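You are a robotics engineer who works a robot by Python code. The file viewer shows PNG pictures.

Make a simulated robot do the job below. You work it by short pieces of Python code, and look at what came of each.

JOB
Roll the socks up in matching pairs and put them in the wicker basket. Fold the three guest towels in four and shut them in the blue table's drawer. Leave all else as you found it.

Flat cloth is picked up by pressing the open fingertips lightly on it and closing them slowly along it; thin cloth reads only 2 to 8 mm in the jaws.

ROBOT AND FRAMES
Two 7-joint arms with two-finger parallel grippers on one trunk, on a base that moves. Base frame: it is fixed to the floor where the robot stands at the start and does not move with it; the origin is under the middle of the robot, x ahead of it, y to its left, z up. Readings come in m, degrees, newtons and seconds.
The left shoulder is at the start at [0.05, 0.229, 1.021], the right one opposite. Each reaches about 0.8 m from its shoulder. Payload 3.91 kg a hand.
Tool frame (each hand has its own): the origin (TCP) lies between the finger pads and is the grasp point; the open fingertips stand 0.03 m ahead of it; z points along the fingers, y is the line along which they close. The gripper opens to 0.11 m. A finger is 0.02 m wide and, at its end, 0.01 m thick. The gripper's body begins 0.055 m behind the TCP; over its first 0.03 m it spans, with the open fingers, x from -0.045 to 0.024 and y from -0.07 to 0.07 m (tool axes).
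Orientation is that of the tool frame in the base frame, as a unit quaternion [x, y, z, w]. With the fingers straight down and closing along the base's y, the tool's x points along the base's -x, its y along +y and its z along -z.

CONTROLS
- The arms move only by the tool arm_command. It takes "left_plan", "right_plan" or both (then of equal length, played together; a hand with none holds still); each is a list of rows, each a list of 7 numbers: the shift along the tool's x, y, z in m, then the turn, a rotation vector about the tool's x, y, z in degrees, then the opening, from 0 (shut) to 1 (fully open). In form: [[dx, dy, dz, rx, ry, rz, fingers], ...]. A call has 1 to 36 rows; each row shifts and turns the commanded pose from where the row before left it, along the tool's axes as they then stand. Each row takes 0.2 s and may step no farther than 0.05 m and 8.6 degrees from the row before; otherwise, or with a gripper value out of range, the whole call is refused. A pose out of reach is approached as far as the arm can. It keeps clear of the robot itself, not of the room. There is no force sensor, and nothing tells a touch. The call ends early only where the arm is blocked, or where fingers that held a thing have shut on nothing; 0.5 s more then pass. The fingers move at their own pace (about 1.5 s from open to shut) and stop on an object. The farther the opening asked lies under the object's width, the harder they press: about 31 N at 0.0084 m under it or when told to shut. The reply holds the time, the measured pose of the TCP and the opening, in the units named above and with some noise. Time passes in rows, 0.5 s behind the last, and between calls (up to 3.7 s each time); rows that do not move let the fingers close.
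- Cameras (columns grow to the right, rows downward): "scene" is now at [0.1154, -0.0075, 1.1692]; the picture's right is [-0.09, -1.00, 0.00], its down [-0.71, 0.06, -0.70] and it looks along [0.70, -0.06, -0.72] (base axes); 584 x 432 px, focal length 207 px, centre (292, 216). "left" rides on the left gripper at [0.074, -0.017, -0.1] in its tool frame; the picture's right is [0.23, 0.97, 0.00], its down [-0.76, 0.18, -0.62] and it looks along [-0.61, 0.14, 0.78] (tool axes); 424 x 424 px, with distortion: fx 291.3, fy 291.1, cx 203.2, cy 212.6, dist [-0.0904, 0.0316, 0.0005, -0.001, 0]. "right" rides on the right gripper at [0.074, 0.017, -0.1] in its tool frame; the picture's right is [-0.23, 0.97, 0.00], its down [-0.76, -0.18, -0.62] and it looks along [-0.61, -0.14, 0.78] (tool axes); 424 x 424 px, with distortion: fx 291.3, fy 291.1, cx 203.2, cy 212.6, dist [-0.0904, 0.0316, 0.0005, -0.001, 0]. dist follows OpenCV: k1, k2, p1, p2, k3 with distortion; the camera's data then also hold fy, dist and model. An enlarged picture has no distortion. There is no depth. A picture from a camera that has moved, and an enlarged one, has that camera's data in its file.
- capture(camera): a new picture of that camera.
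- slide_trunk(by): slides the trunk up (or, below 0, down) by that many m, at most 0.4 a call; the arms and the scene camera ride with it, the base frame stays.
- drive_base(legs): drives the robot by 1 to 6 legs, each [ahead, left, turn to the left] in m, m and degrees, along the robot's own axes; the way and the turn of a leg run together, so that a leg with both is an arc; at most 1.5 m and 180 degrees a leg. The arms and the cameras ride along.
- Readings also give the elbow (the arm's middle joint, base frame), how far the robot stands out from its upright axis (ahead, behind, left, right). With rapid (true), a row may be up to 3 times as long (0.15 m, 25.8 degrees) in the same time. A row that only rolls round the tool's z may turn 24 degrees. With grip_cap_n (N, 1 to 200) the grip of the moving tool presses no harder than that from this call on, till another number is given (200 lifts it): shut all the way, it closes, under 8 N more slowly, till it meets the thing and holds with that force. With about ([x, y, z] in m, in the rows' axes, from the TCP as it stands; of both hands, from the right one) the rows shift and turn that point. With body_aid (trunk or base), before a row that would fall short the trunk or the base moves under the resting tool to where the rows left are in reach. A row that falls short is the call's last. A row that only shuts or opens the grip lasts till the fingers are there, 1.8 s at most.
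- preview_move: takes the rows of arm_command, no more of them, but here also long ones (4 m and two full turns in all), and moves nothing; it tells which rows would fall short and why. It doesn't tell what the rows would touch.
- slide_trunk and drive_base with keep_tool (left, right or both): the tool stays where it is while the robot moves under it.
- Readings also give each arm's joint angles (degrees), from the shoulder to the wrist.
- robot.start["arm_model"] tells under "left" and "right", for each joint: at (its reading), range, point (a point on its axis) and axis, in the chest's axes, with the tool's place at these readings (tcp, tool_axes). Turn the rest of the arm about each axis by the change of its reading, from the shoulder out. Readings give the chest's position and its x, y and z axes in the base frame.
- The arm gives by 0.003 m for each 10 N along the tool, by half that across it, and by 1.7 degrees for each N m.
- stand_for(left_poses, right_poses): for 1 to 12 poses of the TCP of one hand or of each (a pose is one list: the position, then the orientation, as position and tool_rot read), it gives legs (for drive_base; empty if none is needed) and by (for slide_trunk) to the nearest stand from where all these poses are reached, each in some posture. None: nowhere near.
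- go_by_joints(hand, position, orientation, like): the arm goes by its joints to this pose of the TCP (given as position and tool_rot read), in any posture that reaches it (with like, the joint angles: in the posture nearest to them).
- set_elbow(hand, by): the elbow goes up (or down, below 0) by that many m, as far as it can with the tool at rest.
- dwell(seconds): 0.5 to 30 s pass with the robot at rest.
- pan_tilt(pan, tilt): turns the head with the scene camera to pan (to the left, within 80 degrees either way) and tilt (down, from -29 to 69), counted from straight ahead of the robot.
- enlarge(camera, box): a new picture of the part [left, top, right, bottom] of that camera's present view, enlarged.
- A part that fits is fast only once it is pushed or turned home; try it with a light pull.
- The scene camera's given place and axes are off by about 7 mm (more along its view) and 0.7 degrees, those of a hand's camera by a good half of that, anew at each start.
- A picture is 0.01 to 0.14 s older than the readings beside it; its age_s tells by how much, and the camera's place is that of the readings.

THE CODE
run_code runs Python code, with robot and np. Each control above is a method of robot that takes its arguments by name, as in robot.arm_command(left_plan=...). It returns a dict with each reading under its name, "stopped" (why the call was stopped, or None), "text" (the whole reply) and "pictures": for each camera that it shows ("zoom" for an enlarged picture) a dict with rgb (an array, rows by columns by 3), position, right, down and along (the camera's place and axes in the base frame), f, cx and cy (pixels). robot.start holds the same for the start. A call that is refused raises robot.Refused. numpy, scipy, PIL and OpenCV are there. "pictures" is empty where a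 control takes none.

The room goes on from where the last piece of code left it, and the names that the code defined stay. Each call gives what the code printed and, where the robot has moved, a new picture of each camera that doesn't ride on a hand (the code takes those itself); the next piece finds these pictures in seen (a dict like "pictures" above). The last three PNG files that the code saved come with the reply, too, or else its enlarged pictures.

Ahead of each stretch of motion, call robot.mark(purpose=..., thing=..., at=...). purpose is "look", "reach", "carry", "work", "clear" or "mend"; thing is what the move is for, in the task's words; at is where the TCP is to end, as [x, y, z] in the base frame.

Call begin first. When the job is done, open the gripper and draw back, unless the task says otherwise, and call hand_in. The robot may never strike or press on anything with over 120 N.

Request:
begin()

```text
The code runs in /workdir/runs/start0.
t: 0.0
left_position: [0.4919, 0.2004, 0.8906]
left_tool_rot: [-0.003, 1.0, 0.001, -0.001]
left_opening: 0.11
left_joint angles: [102.7, 41.9, -96.9, 93.5, 99.5, -91.2, 51.5]
left_elbow: [0.288, 0.4211, 1.0721]
right_position: [0.5092, -0.2686, 0.8299]
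right_tool_rot: [-0.001, 1.0, -0.003, -0.003]
right_opening: 0.11
right_joint angles: [80.2, 47.8, -75.9, 89.3, -96.7, 97.2, -139.8]
right_elbow: [0.2698, -0.4461, 0.987]
trunk travel left (down, up): [-0.241, 0.262]
robot x, y, heading: [0.0036, -0.0004, 0.3]
stands out: [0.56, 0.3, 0.49, 0.51]
chest position: [-0.0002, -0.0, 1.0205]
chest axes: [[1.0, 0.0, 0.0], [0.0, 1.0, 0.0], [0.0, 0.0, 1.0]]
head pan, tilt: [-5.0, 45.7]
at 0 s; pictures: scene
```

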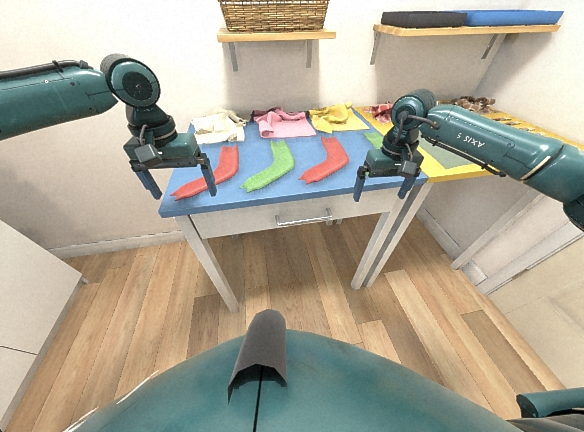

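```python
import numpy as np, json
from PIL import Image
print({k:(v if k not in('pictures',) else None) for k,v in robot.start.items()})
p=robot.start['pictures']['scene']; print({k:v for k,v in p.items() if k!='rgb'})
a=robot.enlarge(camera='scene',box=[150,80,440,240]); print(a['text'])
z=a['pictures']['zoom']; print(z['rgb'].shape,{k:v for k,v in z.items() if k!='rgb'})
Image.fromarray(z['rgb']).save('a.png')
a=robot.enlarge(camera='scene',box=[190,0,400,150]); Image.fromarray(a['pictures']['zoom']['rgb']).save('b.png')
a=robot.enlarge(camera='scene',box=[340,0,584,200]); Image.fromarray(a['pictures']['zoom']['rgb']).save('c.png')
```

```text
{'stopped': None, 'text': 't: 0.0\nleft_position: [0.4919, 0.2004, 0.8906]\nleft_tool_rot: [-0.003, 1.0, 0.001, -0.001]\nleft_opening: 0.11\nleft_joint angles: [102.7, 41.9, -96.9, 93.5, 99.5, -91.2, 51.5]\nleft_elbow: [0.288, 0.4211, 1.0721]\nright_position: [0.5092, -0.2686, 0.8299]\nright_tool_rot: [-0.001, 1.0, -0.003, -0.003]\nright_opening: 0.11\nright_joint angles: [80.2, 47.8, -75.9, 89.3, -96.7, 97.2, -139.8]\nright_elbow: [0.2698, -0.4461, 0.987]\ntrunk travel left (down, up): [-0.241, 0.262]\nrobot x, y, heading: [0.0036, -0.0004, 0.3]\nstands out: [0.56, 0.3, 0.49, 0.51]\nchest position: [-0.0002, -0.0, 1.0205]\nchest axes: [[1.0, 0.0, 0.0], [0.0, 1.0, 0.0], [0.0, 0.0, 1.0]]\nhead pan, tilt: [-5.0, 45.7]', 't': 0.0, 'left_position': [0.4919, 0.2004, 0.8906], 'left_tool_rot': [-0.003, 1.0, 0.001, -0.001], 'left_opening': 0.11, 'left_joint angles': [102.7, 41.9, -96.9, 93.5, 99.5, -91.2, 51.5], 'left_elbow': [0.288, 0.4211, 1.0721], 'right_position': [0.5092, -0.2686, 0.8299], 'right_tool_rot': [-0.001, 1.0, -0.003, -0.003], 'right_opening': 0.11, 'right_joint angles': [80.2, 47.8, -75.9, 89.3, -96.7, 97.2, -139.8], 'right_elbow':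 [0.2698, -0.4461, 0.987], 'trunk travel left (down, up)': [-0.241, 0.262], 'robot x, y, heading': [0.0036, -0.0004, 0.3], 'stands out': [0.56, 0.3, 0.49, 0.51], 'chest position': [-0.0002, -0.0, 1.0205], 'chest axes': [[1.0, 0.0, 0.0], [0.0, 1.0, 0.0], [0.0, 0.0, 1.0]], 'head pan, tilt': [-5.0, 45.7], 'pictures': None, 'arm_model': {'left': {'at': [102.68, 41.93, -96.88, 93.55, 99.52, -91.19, 51.5], 'range': [[-66.0, 170.0], [-23.0, 147.0], [-147.0, 147.0], [2.0, 144.0], [-164.0, 164.0], [-115.0, 115.0], [-172.0, 172.0]], 'point': [[0.05, 0.1646, 0.0], [0.05, 0.229, 0.0], [0.1175, 0.2911, 0.0152], [0.2885, 0.4214, 0.0512], [0.364, 0.3591, 0.0563], [0.492, 0.2002, 0.0601], [0.4919, 0.2003, 0.0051]], 'axis': [[0.0, -1.0, 0.0], [-0.2196, 0.0, 0.9756], [-0.7258, -0.6682, -0.1633], [0.1398, 0.0892, -0.9862], [-0.6273, 0.7785, -0.0186], [-0.7787, -0.6274, 0.0005], [0.0018, -0.0013, 1.0]], 'slides': [False, False, False, False, False, False, False], 'tcp': [0.4917, 0.2005, -0.1299], 'tool_axes': [[-1.0, -0.0064, 0.0018], [-0.0064, 1.0, 0.0013], [-0.0018, 0.0013, -1.0]]}, 'right': {'at': [80.17, 47.77, -75.87, 89.33, -96.72, 97.19, -139.79], 'range': [[-66.0, 170.0], [-23.0, 147.0], [-147.0, 147.0], [2.0, 144.0], [-164.0, 164.0], [-115.0, 115.0], [-172.0, 172.0]], 'point': [[0.05, -0.1646, 0.0], [0.05, -0.229, 0.0], [0.1116, -0.2979, -0.0107], [0.2703, -0.4455, -0.0332], [0.356, -0.3987, -0.0243], [0.5104, -0.2675, -0.0006], [0.5101, -0.2679, -0.0556]], 'axis': [[0.0, -1.0, 0.0], [-0.1707, 0.0, -0.9853], [0.6623, -0.7404, -0.1148], [-0.0125, -0.1641, 0.9864], [0.7569, 0.643, 0.1166], [-0.6474, 0.7621, -0.0001], [-0.0065, -0.0056, -1.0]], 'slides': [False, False, False, False, False, False, False], 'tcp': [0.5092, -0.2686, -0.1905], 'tool_axes': [[-1.0, -0.0025, 0.0065], [-0.0025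, 1.0, -0.0056], [-0.0065, -0.0056, -1.0]]}}}
{'position': array([ 0.1154, -0.0075,  1.1692]), 'right': array([-0.0872, -0.9962,  0.    ]), 'down': array([-0.7128,  0.0624, -0.6986]), 'along': array([ 0.6959, -0.0609, -0.7155]), 'f': 206.8, 'cx': 292.0, 'cy': 216.0, 'age_s': 0.031}
2.01 times; it has an f, cx and cy of its own
(432, 584, 3) {'position': array([ 0.1154, -0.0075,  1.1692]), 'right': array([-0.0872, -0.9962,  0.    ]), 'down': array([-0.7128,  0.0624, -0.6986]), 'along': array([ 0.6959, -0.0609, -0.7155]), 'f': 416.5, 'cx': 286.0, 'cy': 328.8, 'age_s': 0.031}
at 0 s; pictures: a.png, b.png, c.png
```

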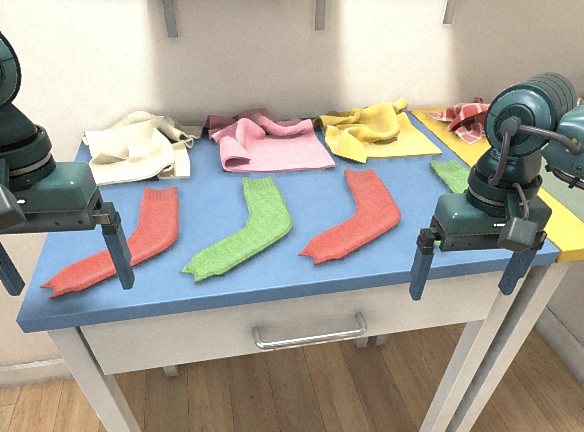

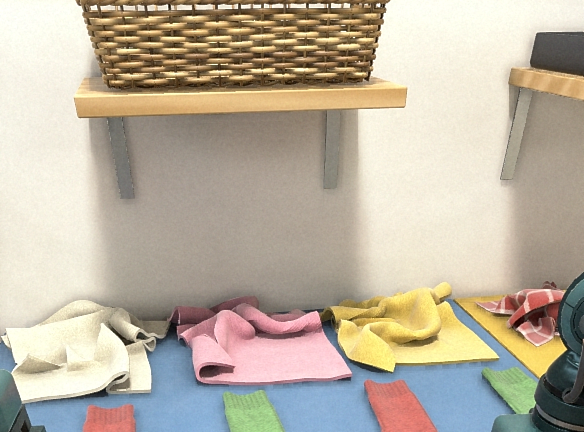

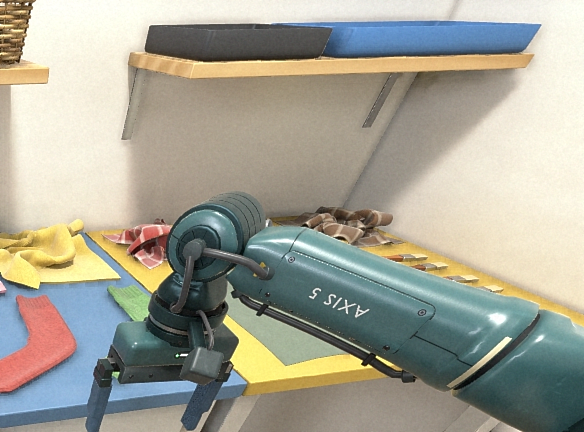

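```python
def save(p,n,scale=1):
    im=Image.fromarray(p['rgb'])
    if scale!=1: im=im.resize((int(im.width*scale),int(im.height*scale)),Image.LANCZOS)
    im.save(n)
L=robot.capture(camera='left')['pictures']['left']; R=robot.capture(camera='right')['pictures']['right']
for p in(L,R): print({k:v for k,v in p.items() if k!='rgb'})
save(L,'a.png',2); save(R,'b.png',2)
S0=robot.capture(camera='scene')['pictures']['scene']; save(S0,'c.png',2)
L0,R0=L,R
```

```text
{'position': array([0.4181, 0.1826, 0.9912]), 'right': array([-0.2324,  0.9726,  0.0017]), 'down': array([0.7612, 0.1808, 0.6228]), 'along': array([ 0.6054,  0.146 , -0.7823]), 'f': 291.3, 'cx': 203.2, 'cy': 212.6, 'fy': 291.1, 'dist': array([-0.0904,  0.0316,  0.0005, -0.001 ,  0.    ]), 'model': 'radial', 'age_s': 0.018}
{'position': array([ 0.4358, -0.2501,  0.931 ]), 'right': array([ 0.2259,  0.9741, -0.0067]), 'down': array([ 0.7654, -0.1731,  0.6199]), 'along': array([ 0.6027, -0.1452, -0.7847]), 'f': 291.3, 'cx': 203.2, 'cy': 212.6, 'fy': 291.1, 'dist': array([-0.0904,  0.0316,  0.0005, -0.001 ,  0.    ]), 'model': 'radial', 'age_s': 0.017}
at 0 s; pictures: a.png, b.png, c.png
```

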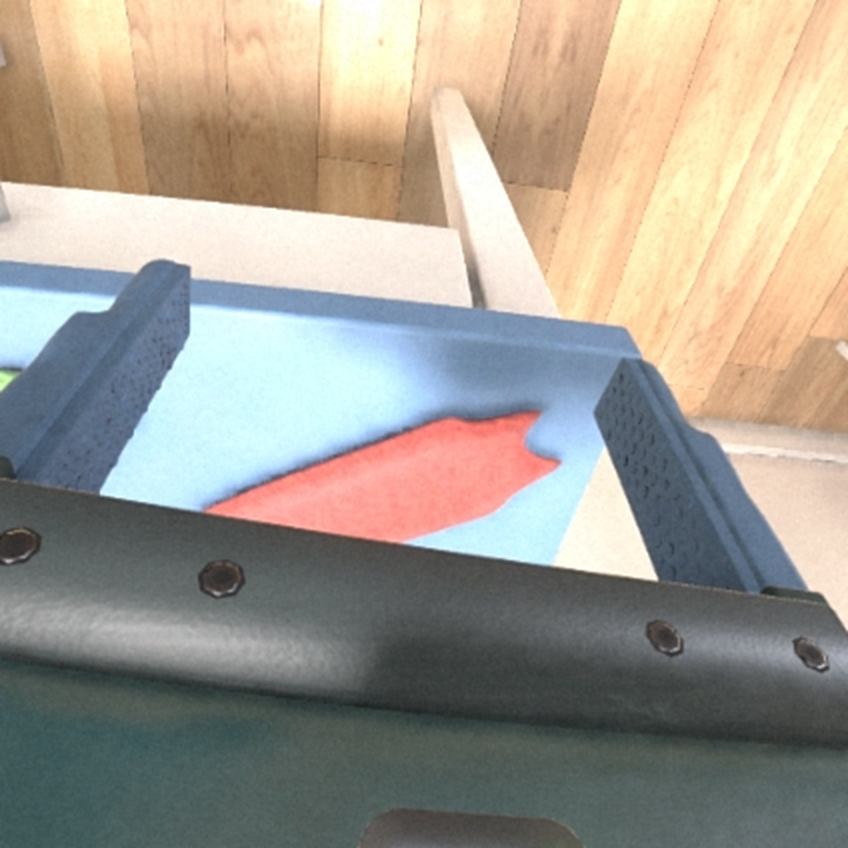

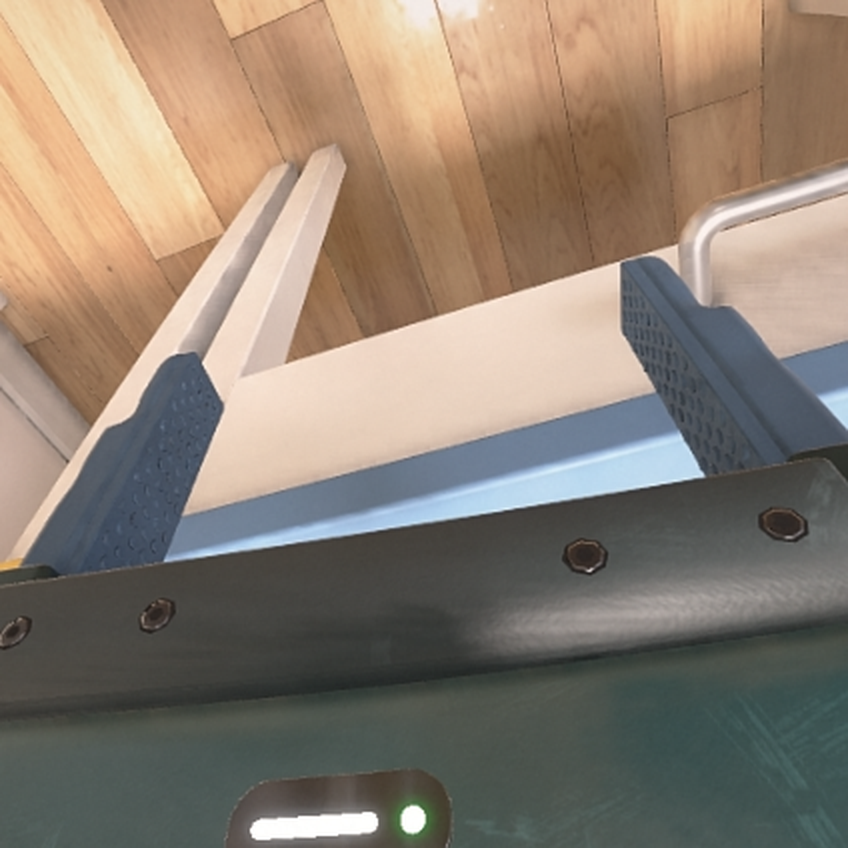

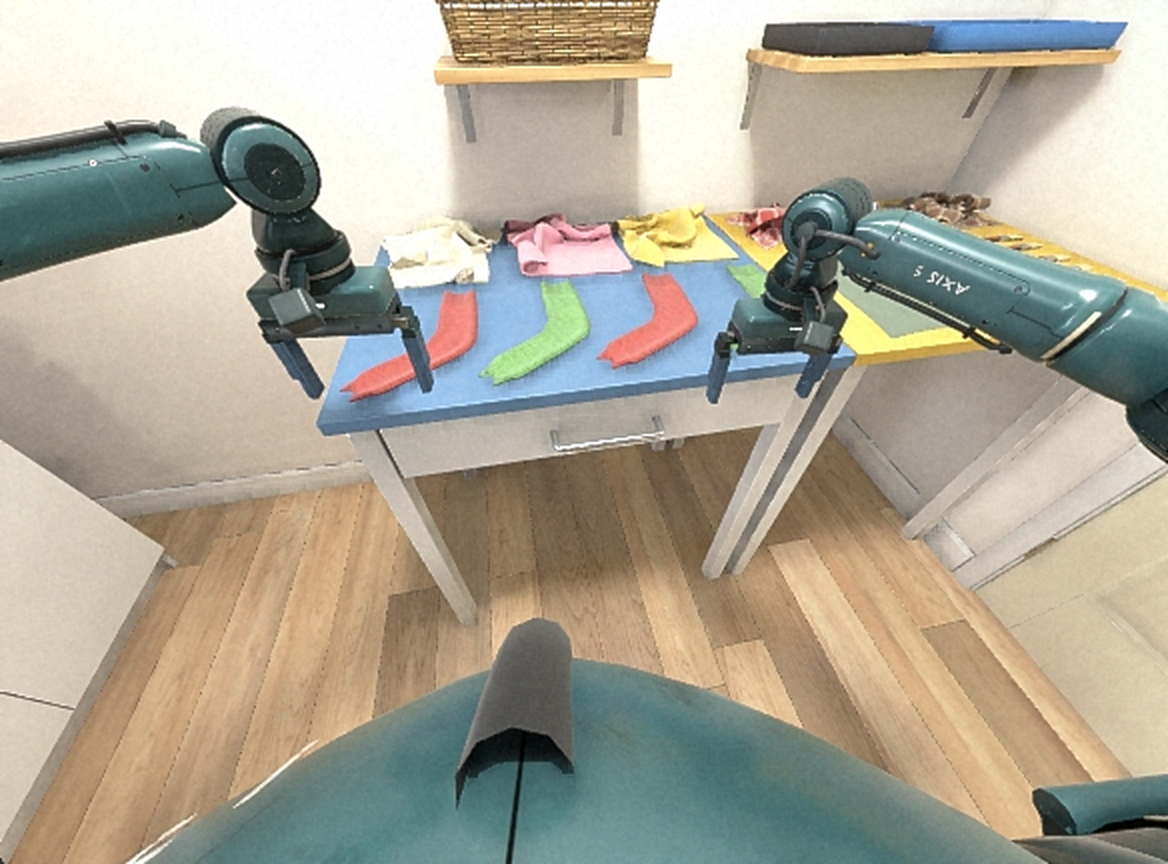

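```python
import cv2
from scipy.spatial.transform import Rotation as Rot, Slerp
np.set_printoptions(precision=4,suppress=True,linewidth=150)
def ray(p,u,v):
    if 'dist' in p and p.get('dist') is not None:
        K=np.array([[p['f'],0,p['cx']],[0,p.get('fy',p['f']),p['cy']],[0,0,1]])
        x,y=cv2.undistortPoints(np.array([[[u,v]]],float),K,np.array(p['dist'],float))[0,0]
    else: x,y=(u-p['cx'])/p['f'],(v-p['cy'])/p['f']
    d=np.array(p['along'])+x*np.array(p['right'])+y*np.array(p['down'])
    return np.array(p['position']),d/np.linalg.norm(d)
def onz(p,u,v,z):
    o,d=ray(p,u,v); return o+d*(z-o[2])/d[2]
def onx(p,u,v,x):
    o,d=ray(p,u,v); return o+d*(x-o[0])/d[0]
def proj(p,X):
    X=np.atleast_2d(X)-np.array(p['position'])
    z=X@np.array(p['along']); x=X@np.array(p['right'])/z; y=X@np.array(p['down'])/z
    if p.get('dist') is not None:
        k1,k2,p1,p2,k3=p['dist']; r2=x*x+y*y; c=1+k1*r2+k2*r2*r2+k3*r2**3
        x,y=x*c+2*p1*x*y+p2*(r2+2*x*x), y*c+p1*(r2+2*y*y)+2*p2*x*y
    return np.stack([p['cx']+p['f']*x,p['cy']+p.get('fy',p['f'])*y],1)
def tri(*obs):
    A=np.zeros((3,3));b=np.zeros(3);rs=[]
    for p,u,v in obs:
        o,d=ray(p,u,v);M=np.eye(3)-np.outer(d,d);A+=M;b+=M@o;rs.append((o,M))
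    X=np.linalg.solve(A,b); return X,[round(float(np.linalg.norm(M@(X-o))),4) for o,M in rs]
def zoom(box,cam='scene'):
    return robot.enlarge(camera=cam,box=[int(b) for b in box])['pictures']['zoom']
z1=zoom([150,160,247,232]); save(z1,'a.png',2)
z2=zoom([260,180,357,252]); save(z2,'b.png',2)
print(tri((S0,161,211),(L0,320,179)))
print(tri((S0,343/2,390/2),(L0,560/2,464/2)))
print(tri((S0,352/2,400/2),(L0,541/2,412/2)))
print(tri((S0,470/2,623/2),(L0,448/2,90/2)))
```

```text
(array([0.5052, 0.2854, 0.8153]), [0.0041, 0.0041])
(array([0.5557, 0.2736, 0.8218]), [0.0045, 0.0045])
(array([0.5337, 0.2562, 0.8219]), [0.005, 0.005])
(array([0.5357, 0.2651, 0.0404]), [0.01, 0.01])
at 0 s; pictures: a.png, b.png
```

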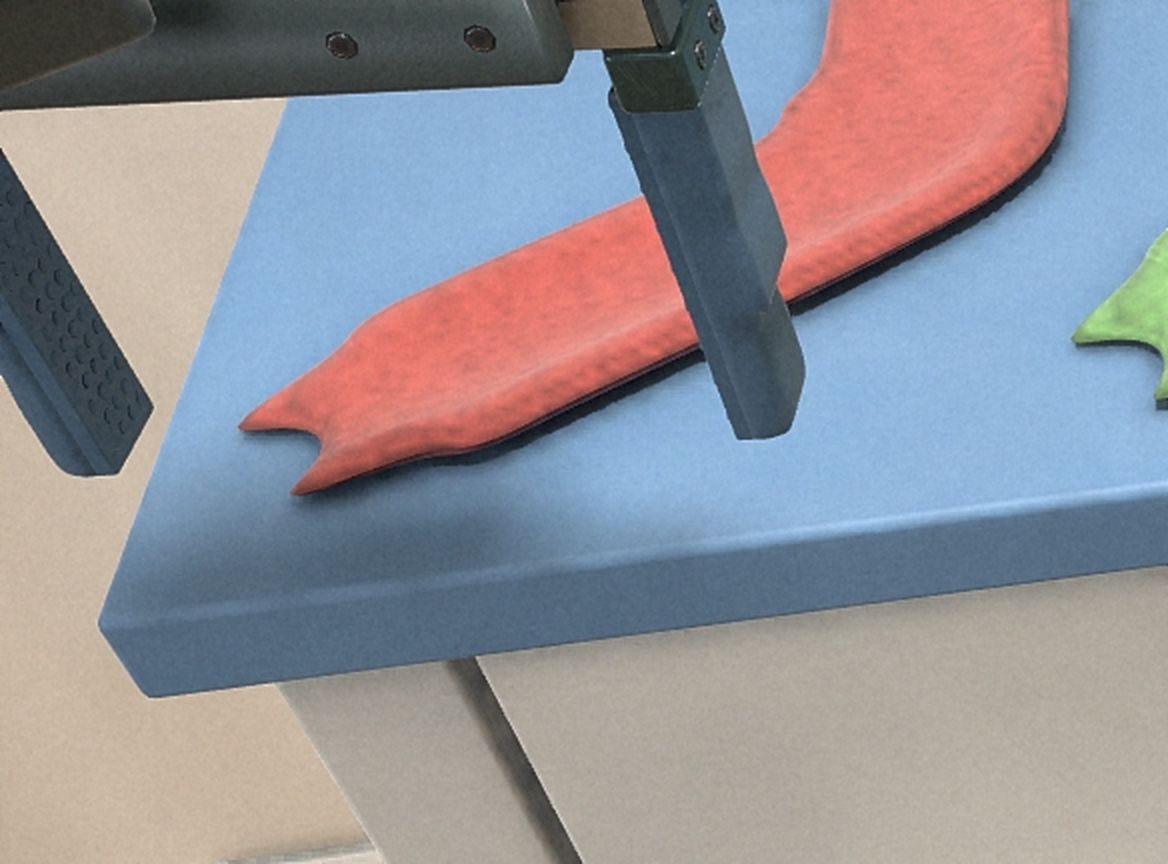

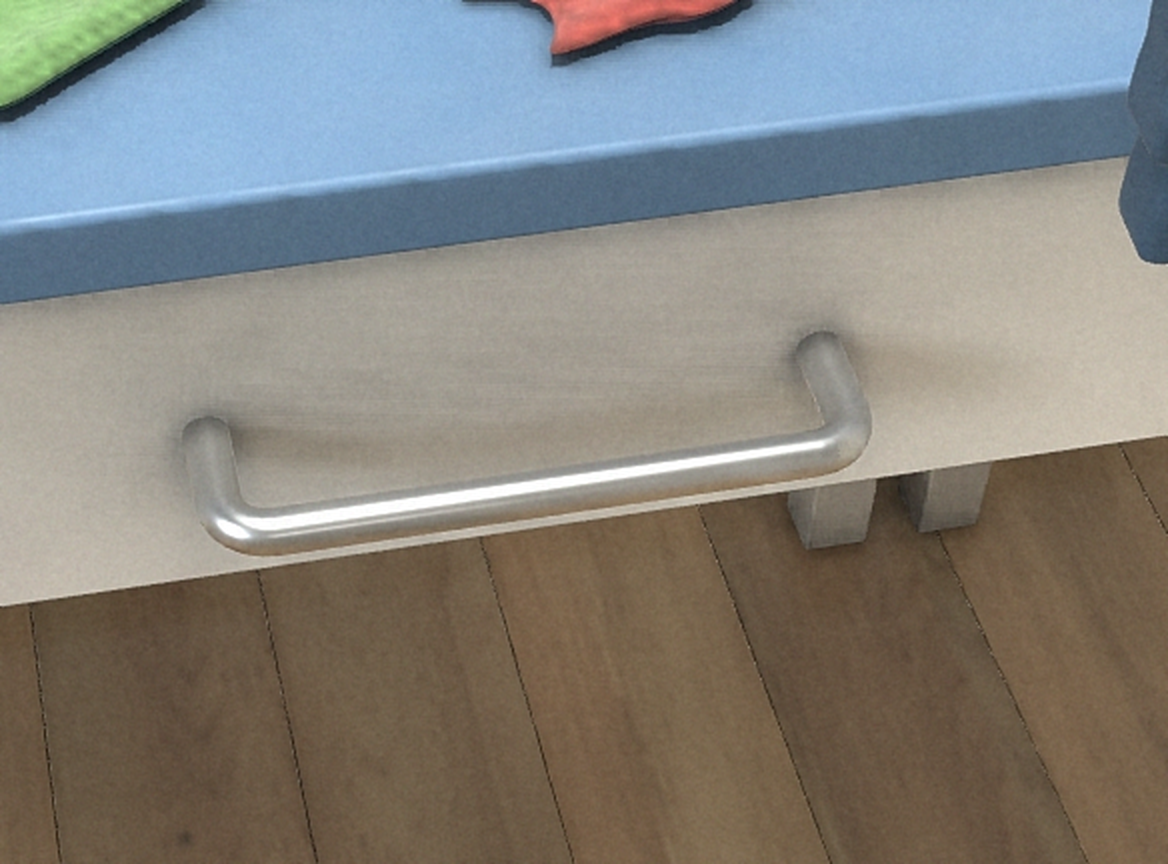

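```python
zl=zoom([230,120,360,250],'left'); save(zl,'a.png',2)
z3=zoom([340,150,437,222]); save(z3,'b.png',2)
z4=zoom([130,145,227,217]); save(z4,'c.png',2)
def tips(pos,q,op):
    Rm=Rot.from_quat(q).as_matrix(); out=[]
    for sy in(1,-1):
        for sx in(1,-1):
            out.append(np.array(pos)+Rm@np.array([sx*0.01,sy*op/2,0.03]))
    return np.array(out)
s=robot.start
print(proj(z4,tips(s['left_position'],s['left_tool_rot'],.11))*2)
print(proj(z3,tips(s['right_position'],s['right_tool_rot'],.11))*2)
print(proj(L0,tips(s['left_position'],s['left_tool_rot'],.11))*2)
print(proj(R0,tips(s['right_position'],s['right_tool_rot'],.11))*2)
```

```text
[[358.6877 695.0023]
 [395.6527 625.0649]
 [965.9585 659.2827]
 [984.7529 591.4453]]
[[211.3377 663.9449]
 [183.6924 604.1141]
 [696.4561 631.6757]
 [657.086  573.3222]]
[[618.6381 349.9147]
 [587.7702 408.9547]
 [189.9532 259.4306]
 [189.2272 331.4858]]
[[618.5839 259.6547]
 [619.7843 331.516 ]
 [191.316  350.1152]
 [222.4965 409.1024]]
at 0 s; pictures: a.png, b.png, c.png
```

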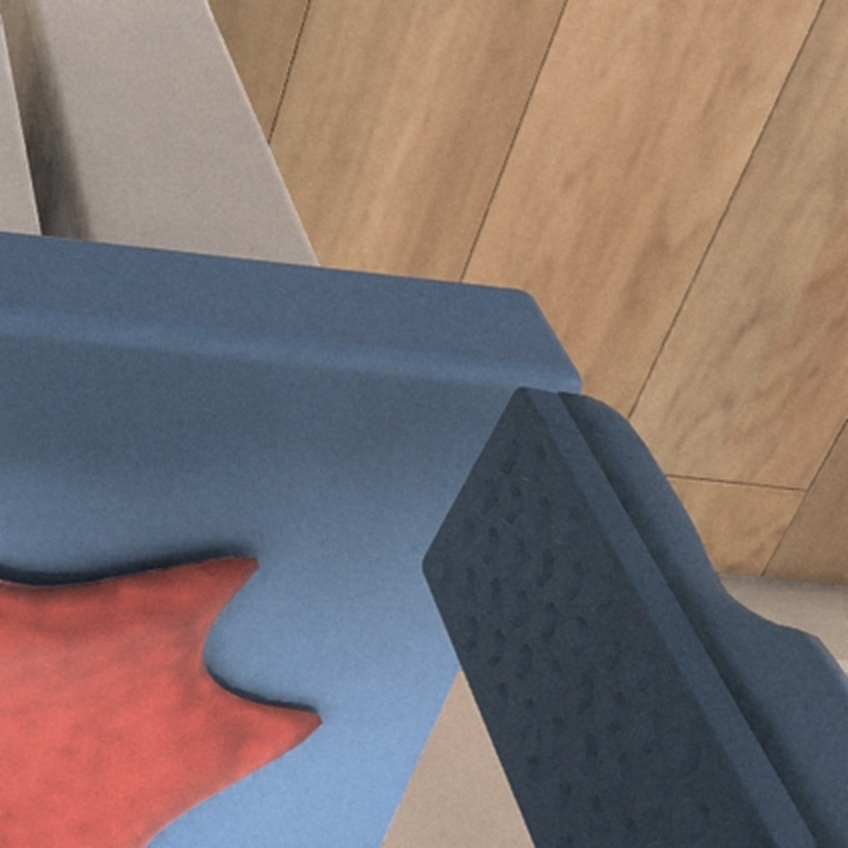

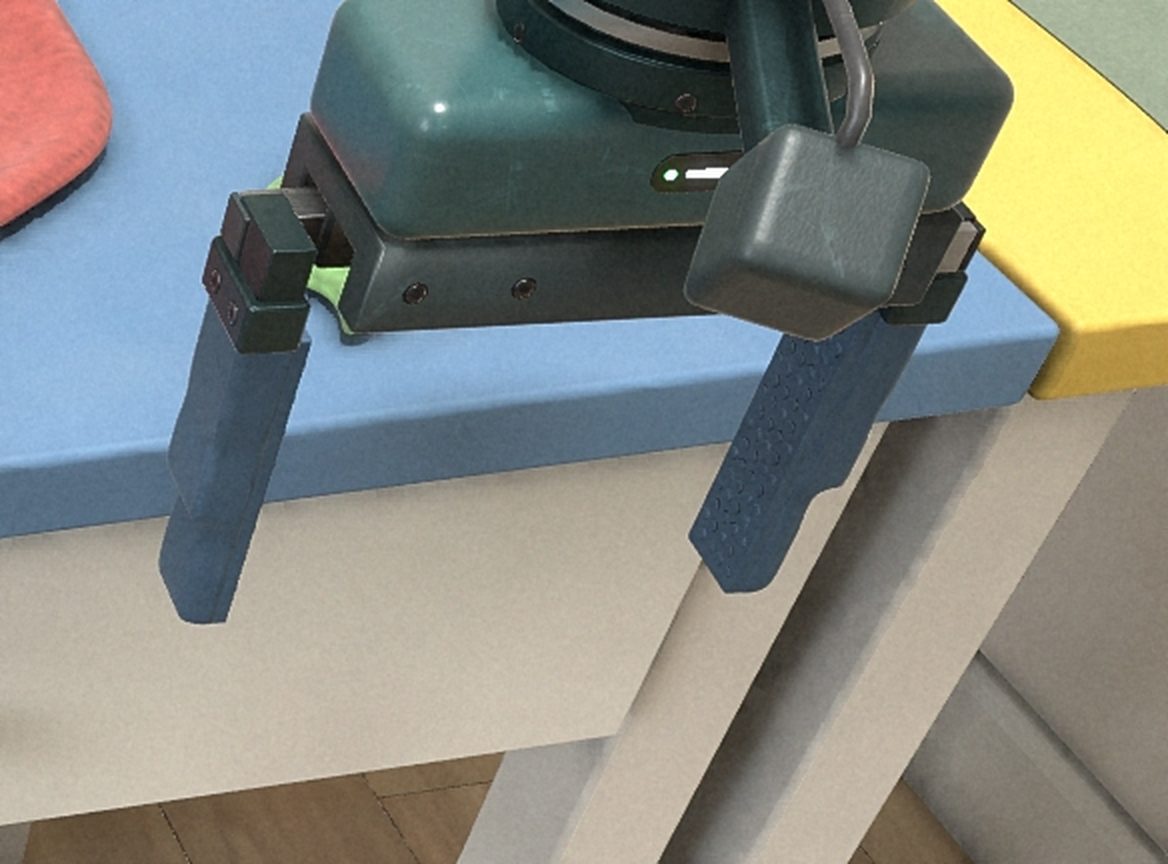

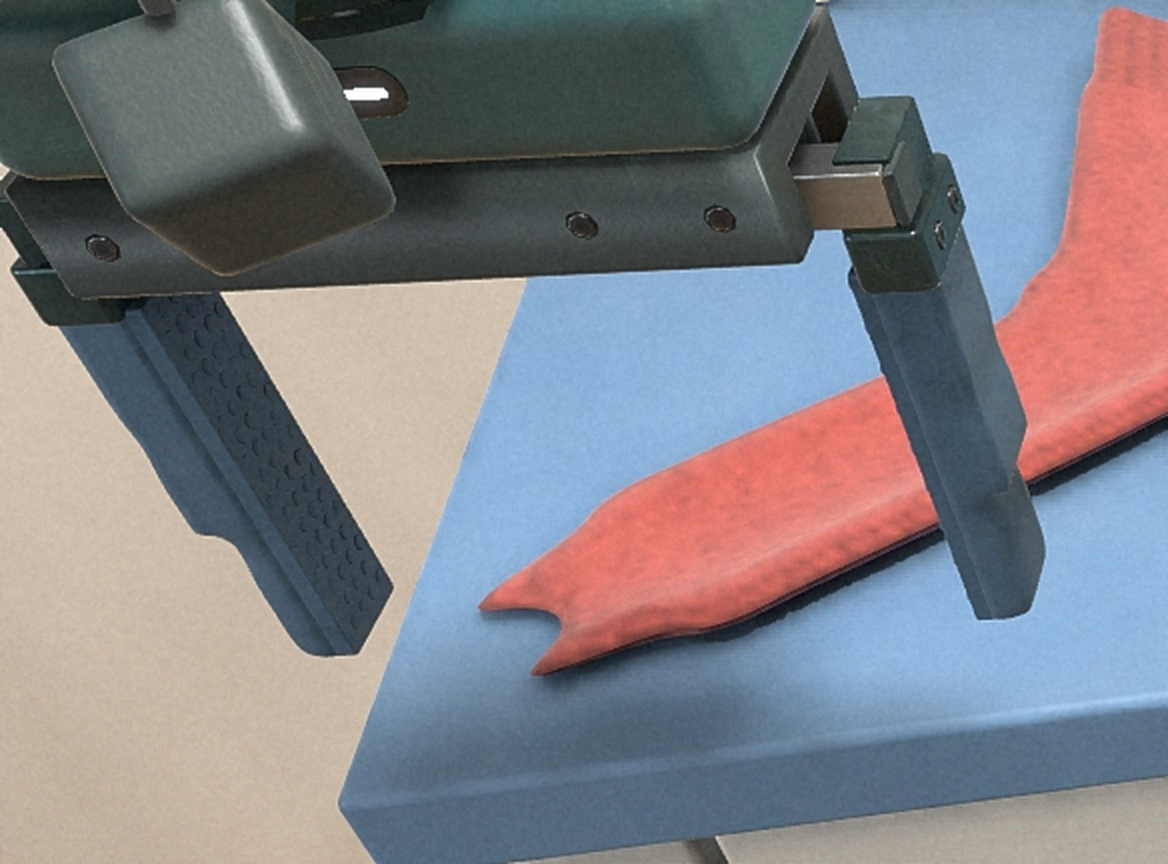

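```python
zl2=zoom([40,90,170,220],'left'); save(zl2,'a.png',2)
zr=zoom([270,60,400,190],'right'); save(zr,'b.png',2)
zr2=zoom([60,60,210,210],'right'); save(zr2,'c.png',2)
print(proj(zl,tips(s['left_position'],s['left_tool_rot'],.11))*2)
print(proj(zl2,tips(s['left_position'],s['left_tool_rot'],.11))*2)
print(proj(zr,tips(s['right_position'],s['right_tool_rot'],.11))*2)
print(proj(zr2,tips(s['right_position'],s['right_tool_rot'],.11))*2)
```

```text
[[ 505.4745  364.6991]
 [ 404.7456  552.3889]
 [-857.2082   75.0614]
 [-856.3795  306.2555]]
[[1724.4521  559.5851]
 [1624.265   746.2655]
 [ 369.0988  271.5053]
 [ 369.9231  501.4559]]
[[  246.0492   470.0401]
 [  246.5701   691.6724]
 [-1058.127    748.9243]
 [ -960.8494   928.7356]]
[[1394.8144  404.111 ]
 [1395.2844  604.0539]
 [ 218.2677  655.703 ]
 [ 306.0255  817.9176]]
at 0 s; pictures: a.png, b.png, c.png
```

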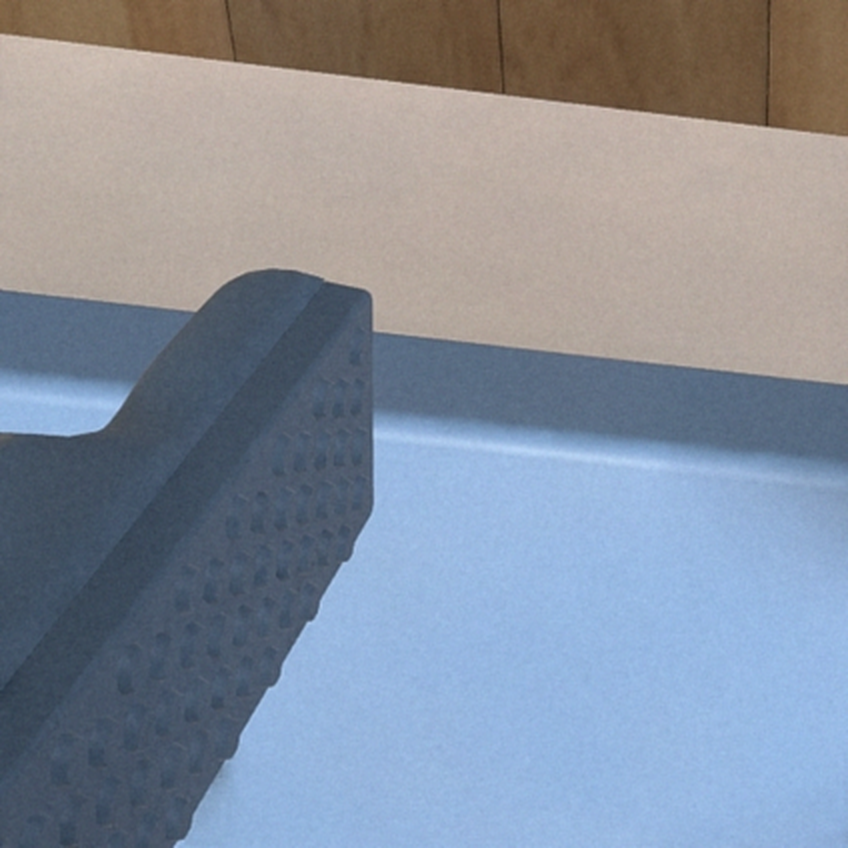

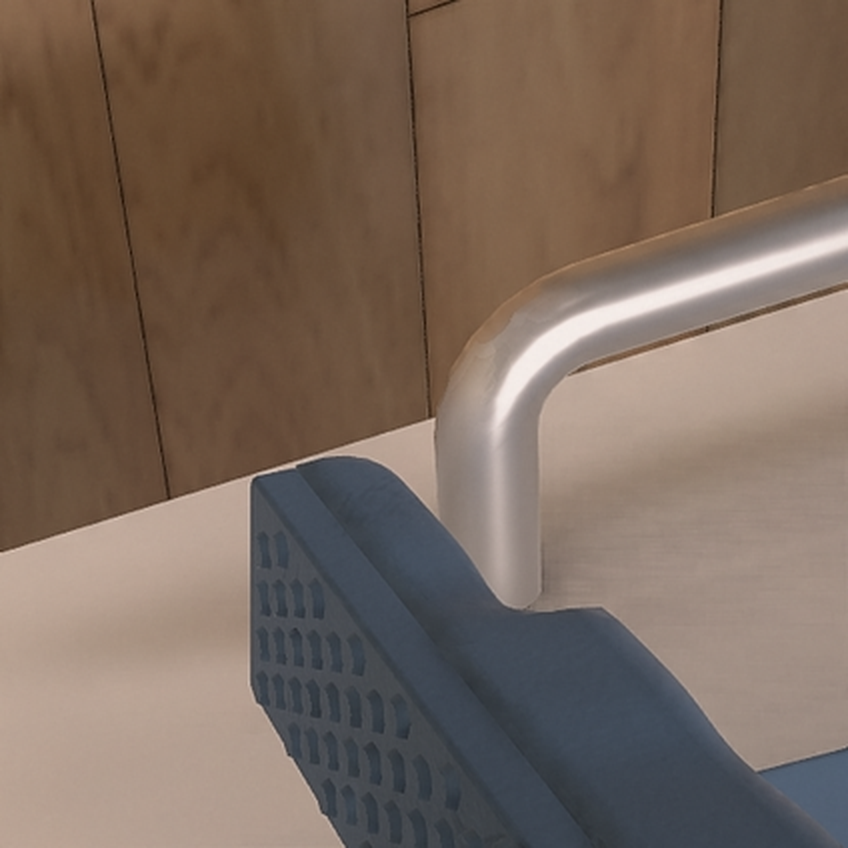

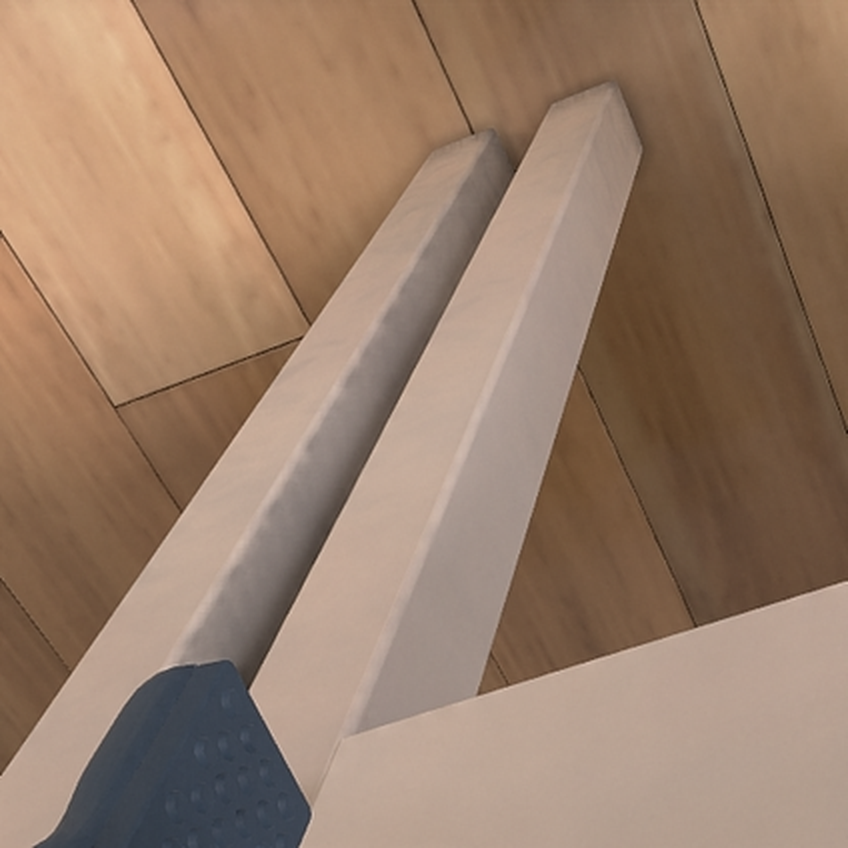

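```python
z5=zoom([310,250,407,322]); save(z5,'a.png',2)
z6=zoom([190,270,287,342]); save(z6,'b.png',2)
zl3=zoom([170,20,280,130],'left'); save(zl3,'c.png',2)
```

```text
at 0 s; pictures: a.png, b.png, c.png
```

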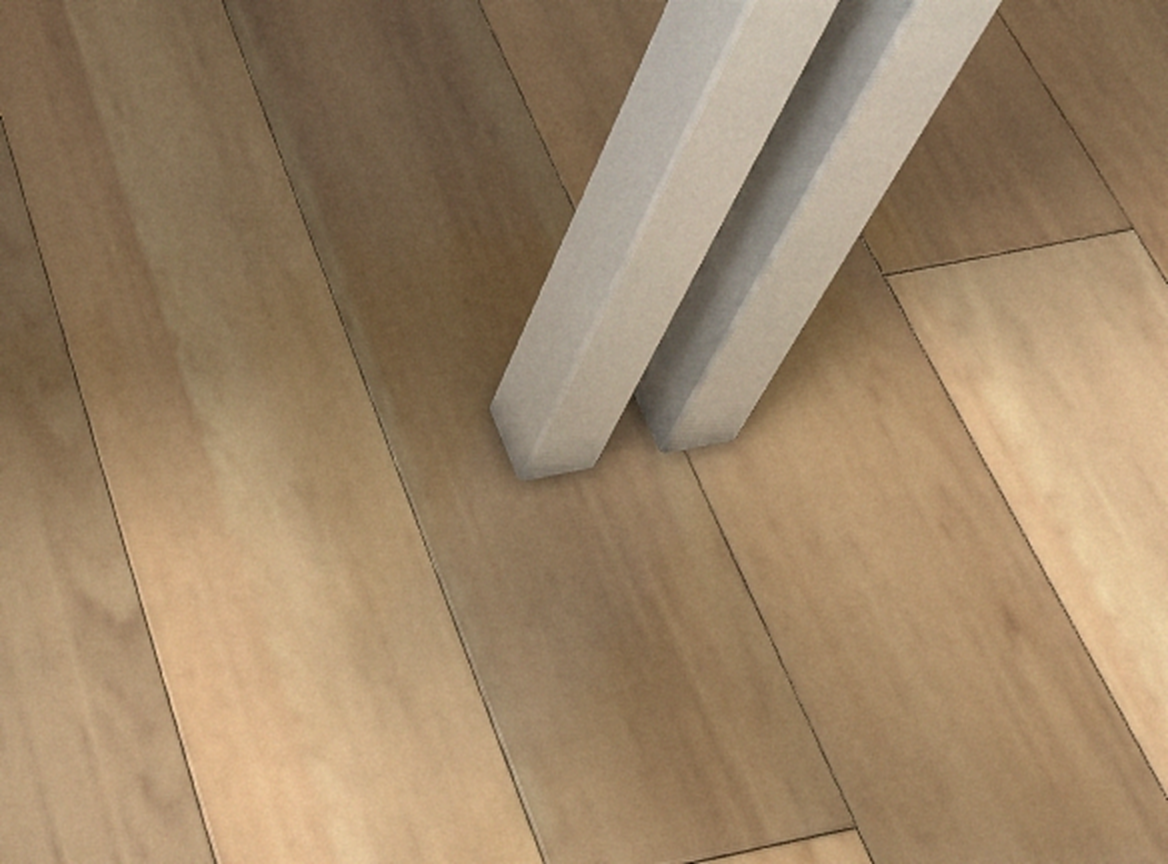

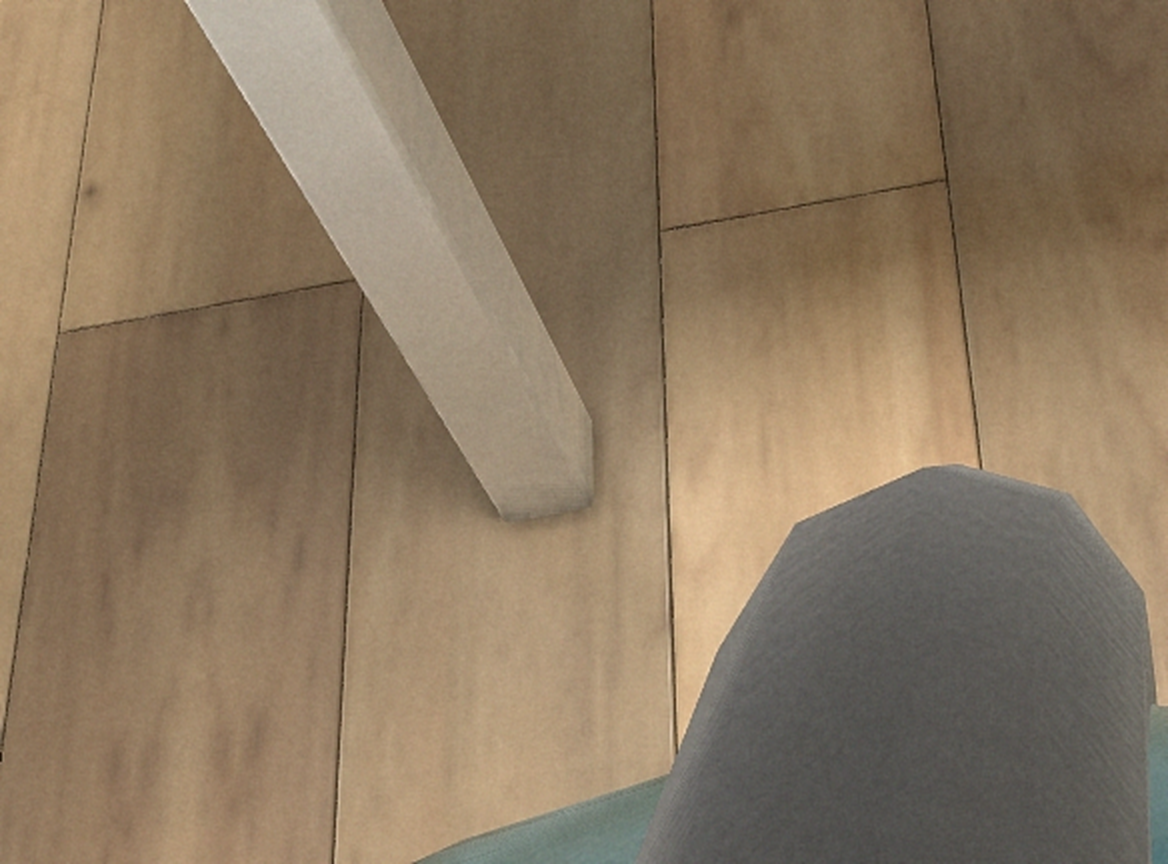

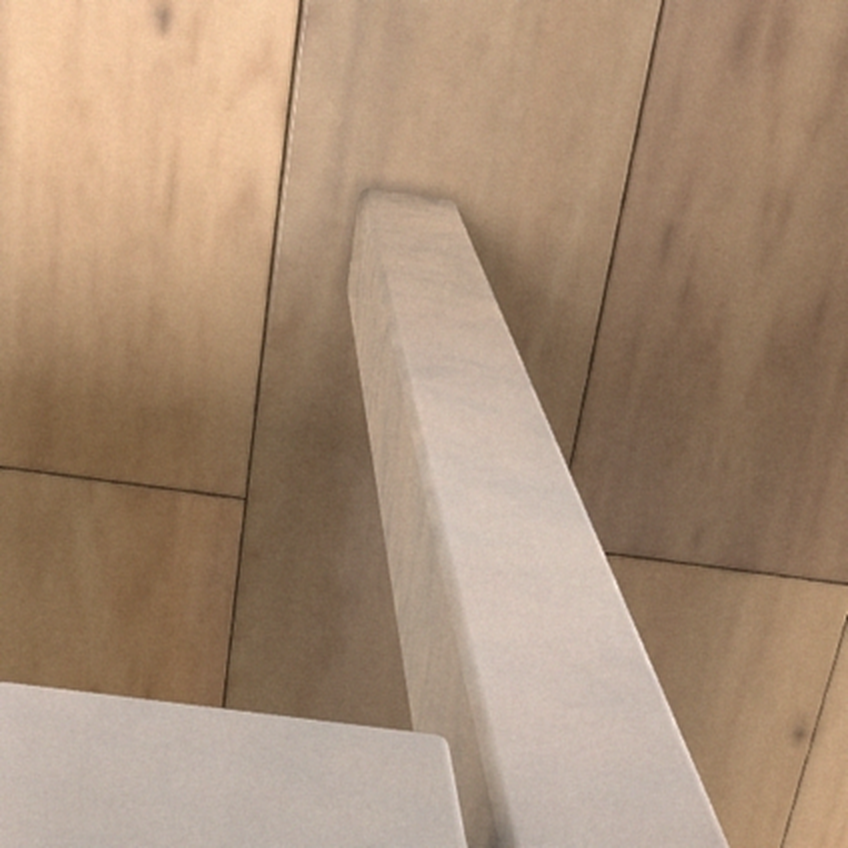

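```python
from scipy.optimize import least_squares
def corr(p,c):
    q=dict(p); B=np.stack([p['right'],p['down'],p['along']],1)
    q['position']=np.array(p['position'])+B@c[3:6]
    B2=B@Rot.from_rotvec(c[:3]).as_matrix()
    q['right'],q['down'],q['along']=B2[:,0],B2[:,1],B2[:,2]
    return q
tipobs=[('left',zl,'L',0,521,386),('left',zl,'L',1,421,568),('left',zl2,'L',2,372,291),('left',zl2,'L',3,374,510),
('right',zr,'R',0,251,478),('right',zr,'R',1,251,692),('right',zr2,'R',2,232,660),('right',zr2,'R',3,311,815),
('scene',z4,'L',0,359,654),('scene',z4,'L',1,393,589),('scene',z4,'L',2,977,618),('scene',z3,'R',0,225,622),('scene',z3,'R',2,724,591),('scene',z3,'R',3,689,540)]
shared=[([('scene',z1,238,430),('left',zl,322,720)],None),([('scene',z1,291,494),('left',zl,258,560)],None),
([('scene',z1,150,697),('left',zl,529,291)],None),([('scene',z1,100,624),('left',zl,583,385)],None),
([('scene',z3,614,736),('right',zr2,345,737)],None),
([('scene',z5,884,275),('right',zr2,304,338)],0),([('scene',z5,1133,229),('right',zr2,116,406)],0),([('scene',z5,523,481),('right',zr2,612,83)],0),
([('scene',z6,661,231),('left',zl3,246,498)],0),([('scene',z6,91,189),('left',zl3,799,735)],0),([('scene',z6,503,519),('left',zl3,456,202)],0)]
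X0=np.array([tri(*[(p,u/2,v/2) for c,p,u,v in o])[0] for o,z in shared])
def tips2(pos,q,w):
    Rm=Rot.from_quat(q).as_matrix()
    return np.array([np.array(pos)+Rm@np.array([sx*w,sy*.055,0.03]) for sy in(1,-1) for sx in(1,-1)])
def res(x):
    C={'scene':x[:6],'left':x[6:12],'right':x[12:18]}; off={'L':x[18:21],'R':x[21:24]}; w=x[24]; X=x[25:].reshape(-1,3)
    T={'L':tips2(s['left_position'],s['left_tool_rot'],w),'R':tips2(s['right_position'],s['right_tool_rot'],w)}
    def cam(c,p):
        q=corr(p,C[c])
        if c!='scene': q['position']=q['position']+off['L' if c=='left' else 'R']
        return q
    r=[]
    for c,p,h,i,u,v in tipobs: r+=list((proj(cam(c,p),T[h][i]+off[h])[0]*2-[u,v])/3)
    for (o,z),Xi in zip(shared,X):
        for c,p,u,v in o: r+=list((proj(cam(c,p),Xi)[0]*2-[u,v])/3)
        if z is not None: r.append((Xi[2]-z)/.001)
    r+=list(x[:3]/np.radians(.5))+list(x[3:6]/.005)
    for k in(6,12): r+=list(x[k:k+3]/np.radians(.3))+list(x[k+3:k+6]/.003)
    r+=list(x[18:24]/.002); r.append((w-.01)/.001)
    return np.array(r)
o=least_squares(res,np.r_[np.zeros(24),.01,X0.ravel()],x_scale='jac')
x=o.x; print(o.cost,np.abs(o.fun).max()); 
for k in(0,6,12): print(np.degrees(x[k:k+3]),x[k+3:k+6])
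print(x[18:25]); print(x[25:].reshape(-1,3))
CAL={'scene':x[:6].copy(),'left':x[6:12].copy(),'right':x[12:18].copy()}; OFF={'left':x[18:21].copy(),'right':x[21:24].copy()}
cov=np.linalg.inv(o.jac.T@o.jac); print(np.sqrt(np.diag(cov))[25:40])
```

```text
15.294082022198468 1.5886011253934196
[-0.7156 -0.3689 -0.1845] [0.0006 0.0008 0.0073]
[-0.0254 -0.4731 -0.1932] [ 0.0006 -0.0016  0.0015]
[ 0.0238  0.2128 -0.0043] [-0.0013  0.     -0.0008]
[-0.0011 -0.0017  0.0001  0.0004  0.0019  0.001   0.0096]
[[ 0.5699  0.2875  0.7972]
 [ 0.5433  0.2668  0.8002]
 [ 0.511   0.2975  0.7729]
 [ 0.5122  0.2987  0.7941]
 [ 0.5904 -0.3842  0.6618]
 [ 0.6969 -0.6189 -0.0001]
 [ 0.7108 -0.754   0.    ]
 [ 0.6046 -0.4011  0.    ]
 [ 0.6621  0.2261 -0.0001]
 [ 0.705   0.5055  0.    ]
 [ 0.5321  0.285   0.0001]]
[0.0031 0.0023 0.0032 0.0024 0.002  0.0027 0.0021 0.002  0.0026 0.0021 0.0021 0.0026 0.0031 0.0028 0.004 ]
at 0 s; pictures: none, as the robot has not moved
```

```python
ZT=0.796
def zoom(box,cam='scene'):
    p=robot.enlarge(camera=cam,box=[int(round(b)) for b in box])['pictures']['zoom']
    return corr(p,CAL[cam])
def cap(cam='scene'):
    return corr(robot.capture(camera=cam)['pictures'][cam],CAL[cam])
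def topview(xr,yr,z=None,res=0.001,name='a.png',cam='scene',tile=146,grid=0.05,marks=None):
    z=ZT if z is None else z
    P=cap(cam)
    xs=np.arange(xr[1],xr[0],-res); ys=np.arange(yr[1],yr[0],-res)
    XX,YY=np.meshgrid(xs,ys,indexing='ij'); W=np.stack([XX.ravel(),YY.ravel(),np.full(XX.size,z)],1)
    uv=proj(P,W).reshape(*XX.shape,2).astype(np.float32)
    out=cv2.remap(P['rgb'],uv[...,0],uv[...,1],cv2.INTER_LINEAR)
    H,Wd=P['rgb'].shape[:2]
    u0,u1=max(0,uv[...,0].min()-3),min(Wd,uv[...,0].max()+3); v0,v1=max(0,uv[...,1].min()-3),min(H,uv[...,1].max()+3)
    tw=tile; th=int(tile*H/Wd)
    nu=int(np.ceil((u1-u0)/(tw-6))); nv=int(np.ceil((v1-v0)/(th-6)))
    for i in range(nu):
        for j in range(nv):
            a=min(u0+i*(tw-6),Wd-tw); b=min(v0+j*(th-6),H-th)
            Z=zoom([a,b,a+tw,b+th],cam)
            w=proj(Z,W).reshape(*XX.shape,2).astype(np.float32)
            m=(w[...,0]>1)&(w[...,0]<Wd-2)&(w[...,1]>1)&(w[...,1]<H-2)
            im=cv2.remap(Z['rgb'],w[...,0]-.5,w[...,1]-.5,cv2.INTER_LINEAR); out[m]=im[m]
    raw=out.copy(); out=np.ascontiguousarray(out)
    if grid:
        ov=out.copy()
        for gx in np.arange(np.ceil(xr[0]/grid)*grid,xr[1],grid):
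            r=int(round((xr[1]-gx)/res)); cv2.line(ov,(0,r),(out.shape[1],r),(0,0,0),1); cv2.putText(out,'%.2f'%gx,(2,r-2),0,.4,(0,0,0),1); cv2.putText(ov,'%.2f'%gx,(2,r-2),0,.4,(0,0,0),1)
        for gy in np.arange(np.ceil(yr[0]/grid)*grid,yr[1],grid):
            c=int(round((yr[1]-gy)/res)); cv2.line(ov,(c,0),(c,out.shape[0]),(0,0,0),1); cv2.putText(out,'%.2f'%gy,(c+2,12),0,.4,(0,0,0),1); cv2.putText(ov,'%.2f'%gy,(c+2,12),0,.4,(0,0,0),1)
        out=cv2.addWeighted(out,.75,ov,.25,0)
    if marks is not None:
        for m in marks: cv2.circle(out,(int((yr[1]-m[1])/res),int((xr[1]-m[0])/res)),4,(255,0,255),1)
    Image.fromarray(out).save(name); return raw
tv0=topview((0.45,1.2),(-0.6,0.45),res=0.0008)
z7=zoom([180,90,290,171]); save(z7,'b.png',2)
z8=zoom([270,85,390,174]); save(z8,'c.png',2)
```

```text
at 0 s; pictures: a.png, b.png, c.png
```

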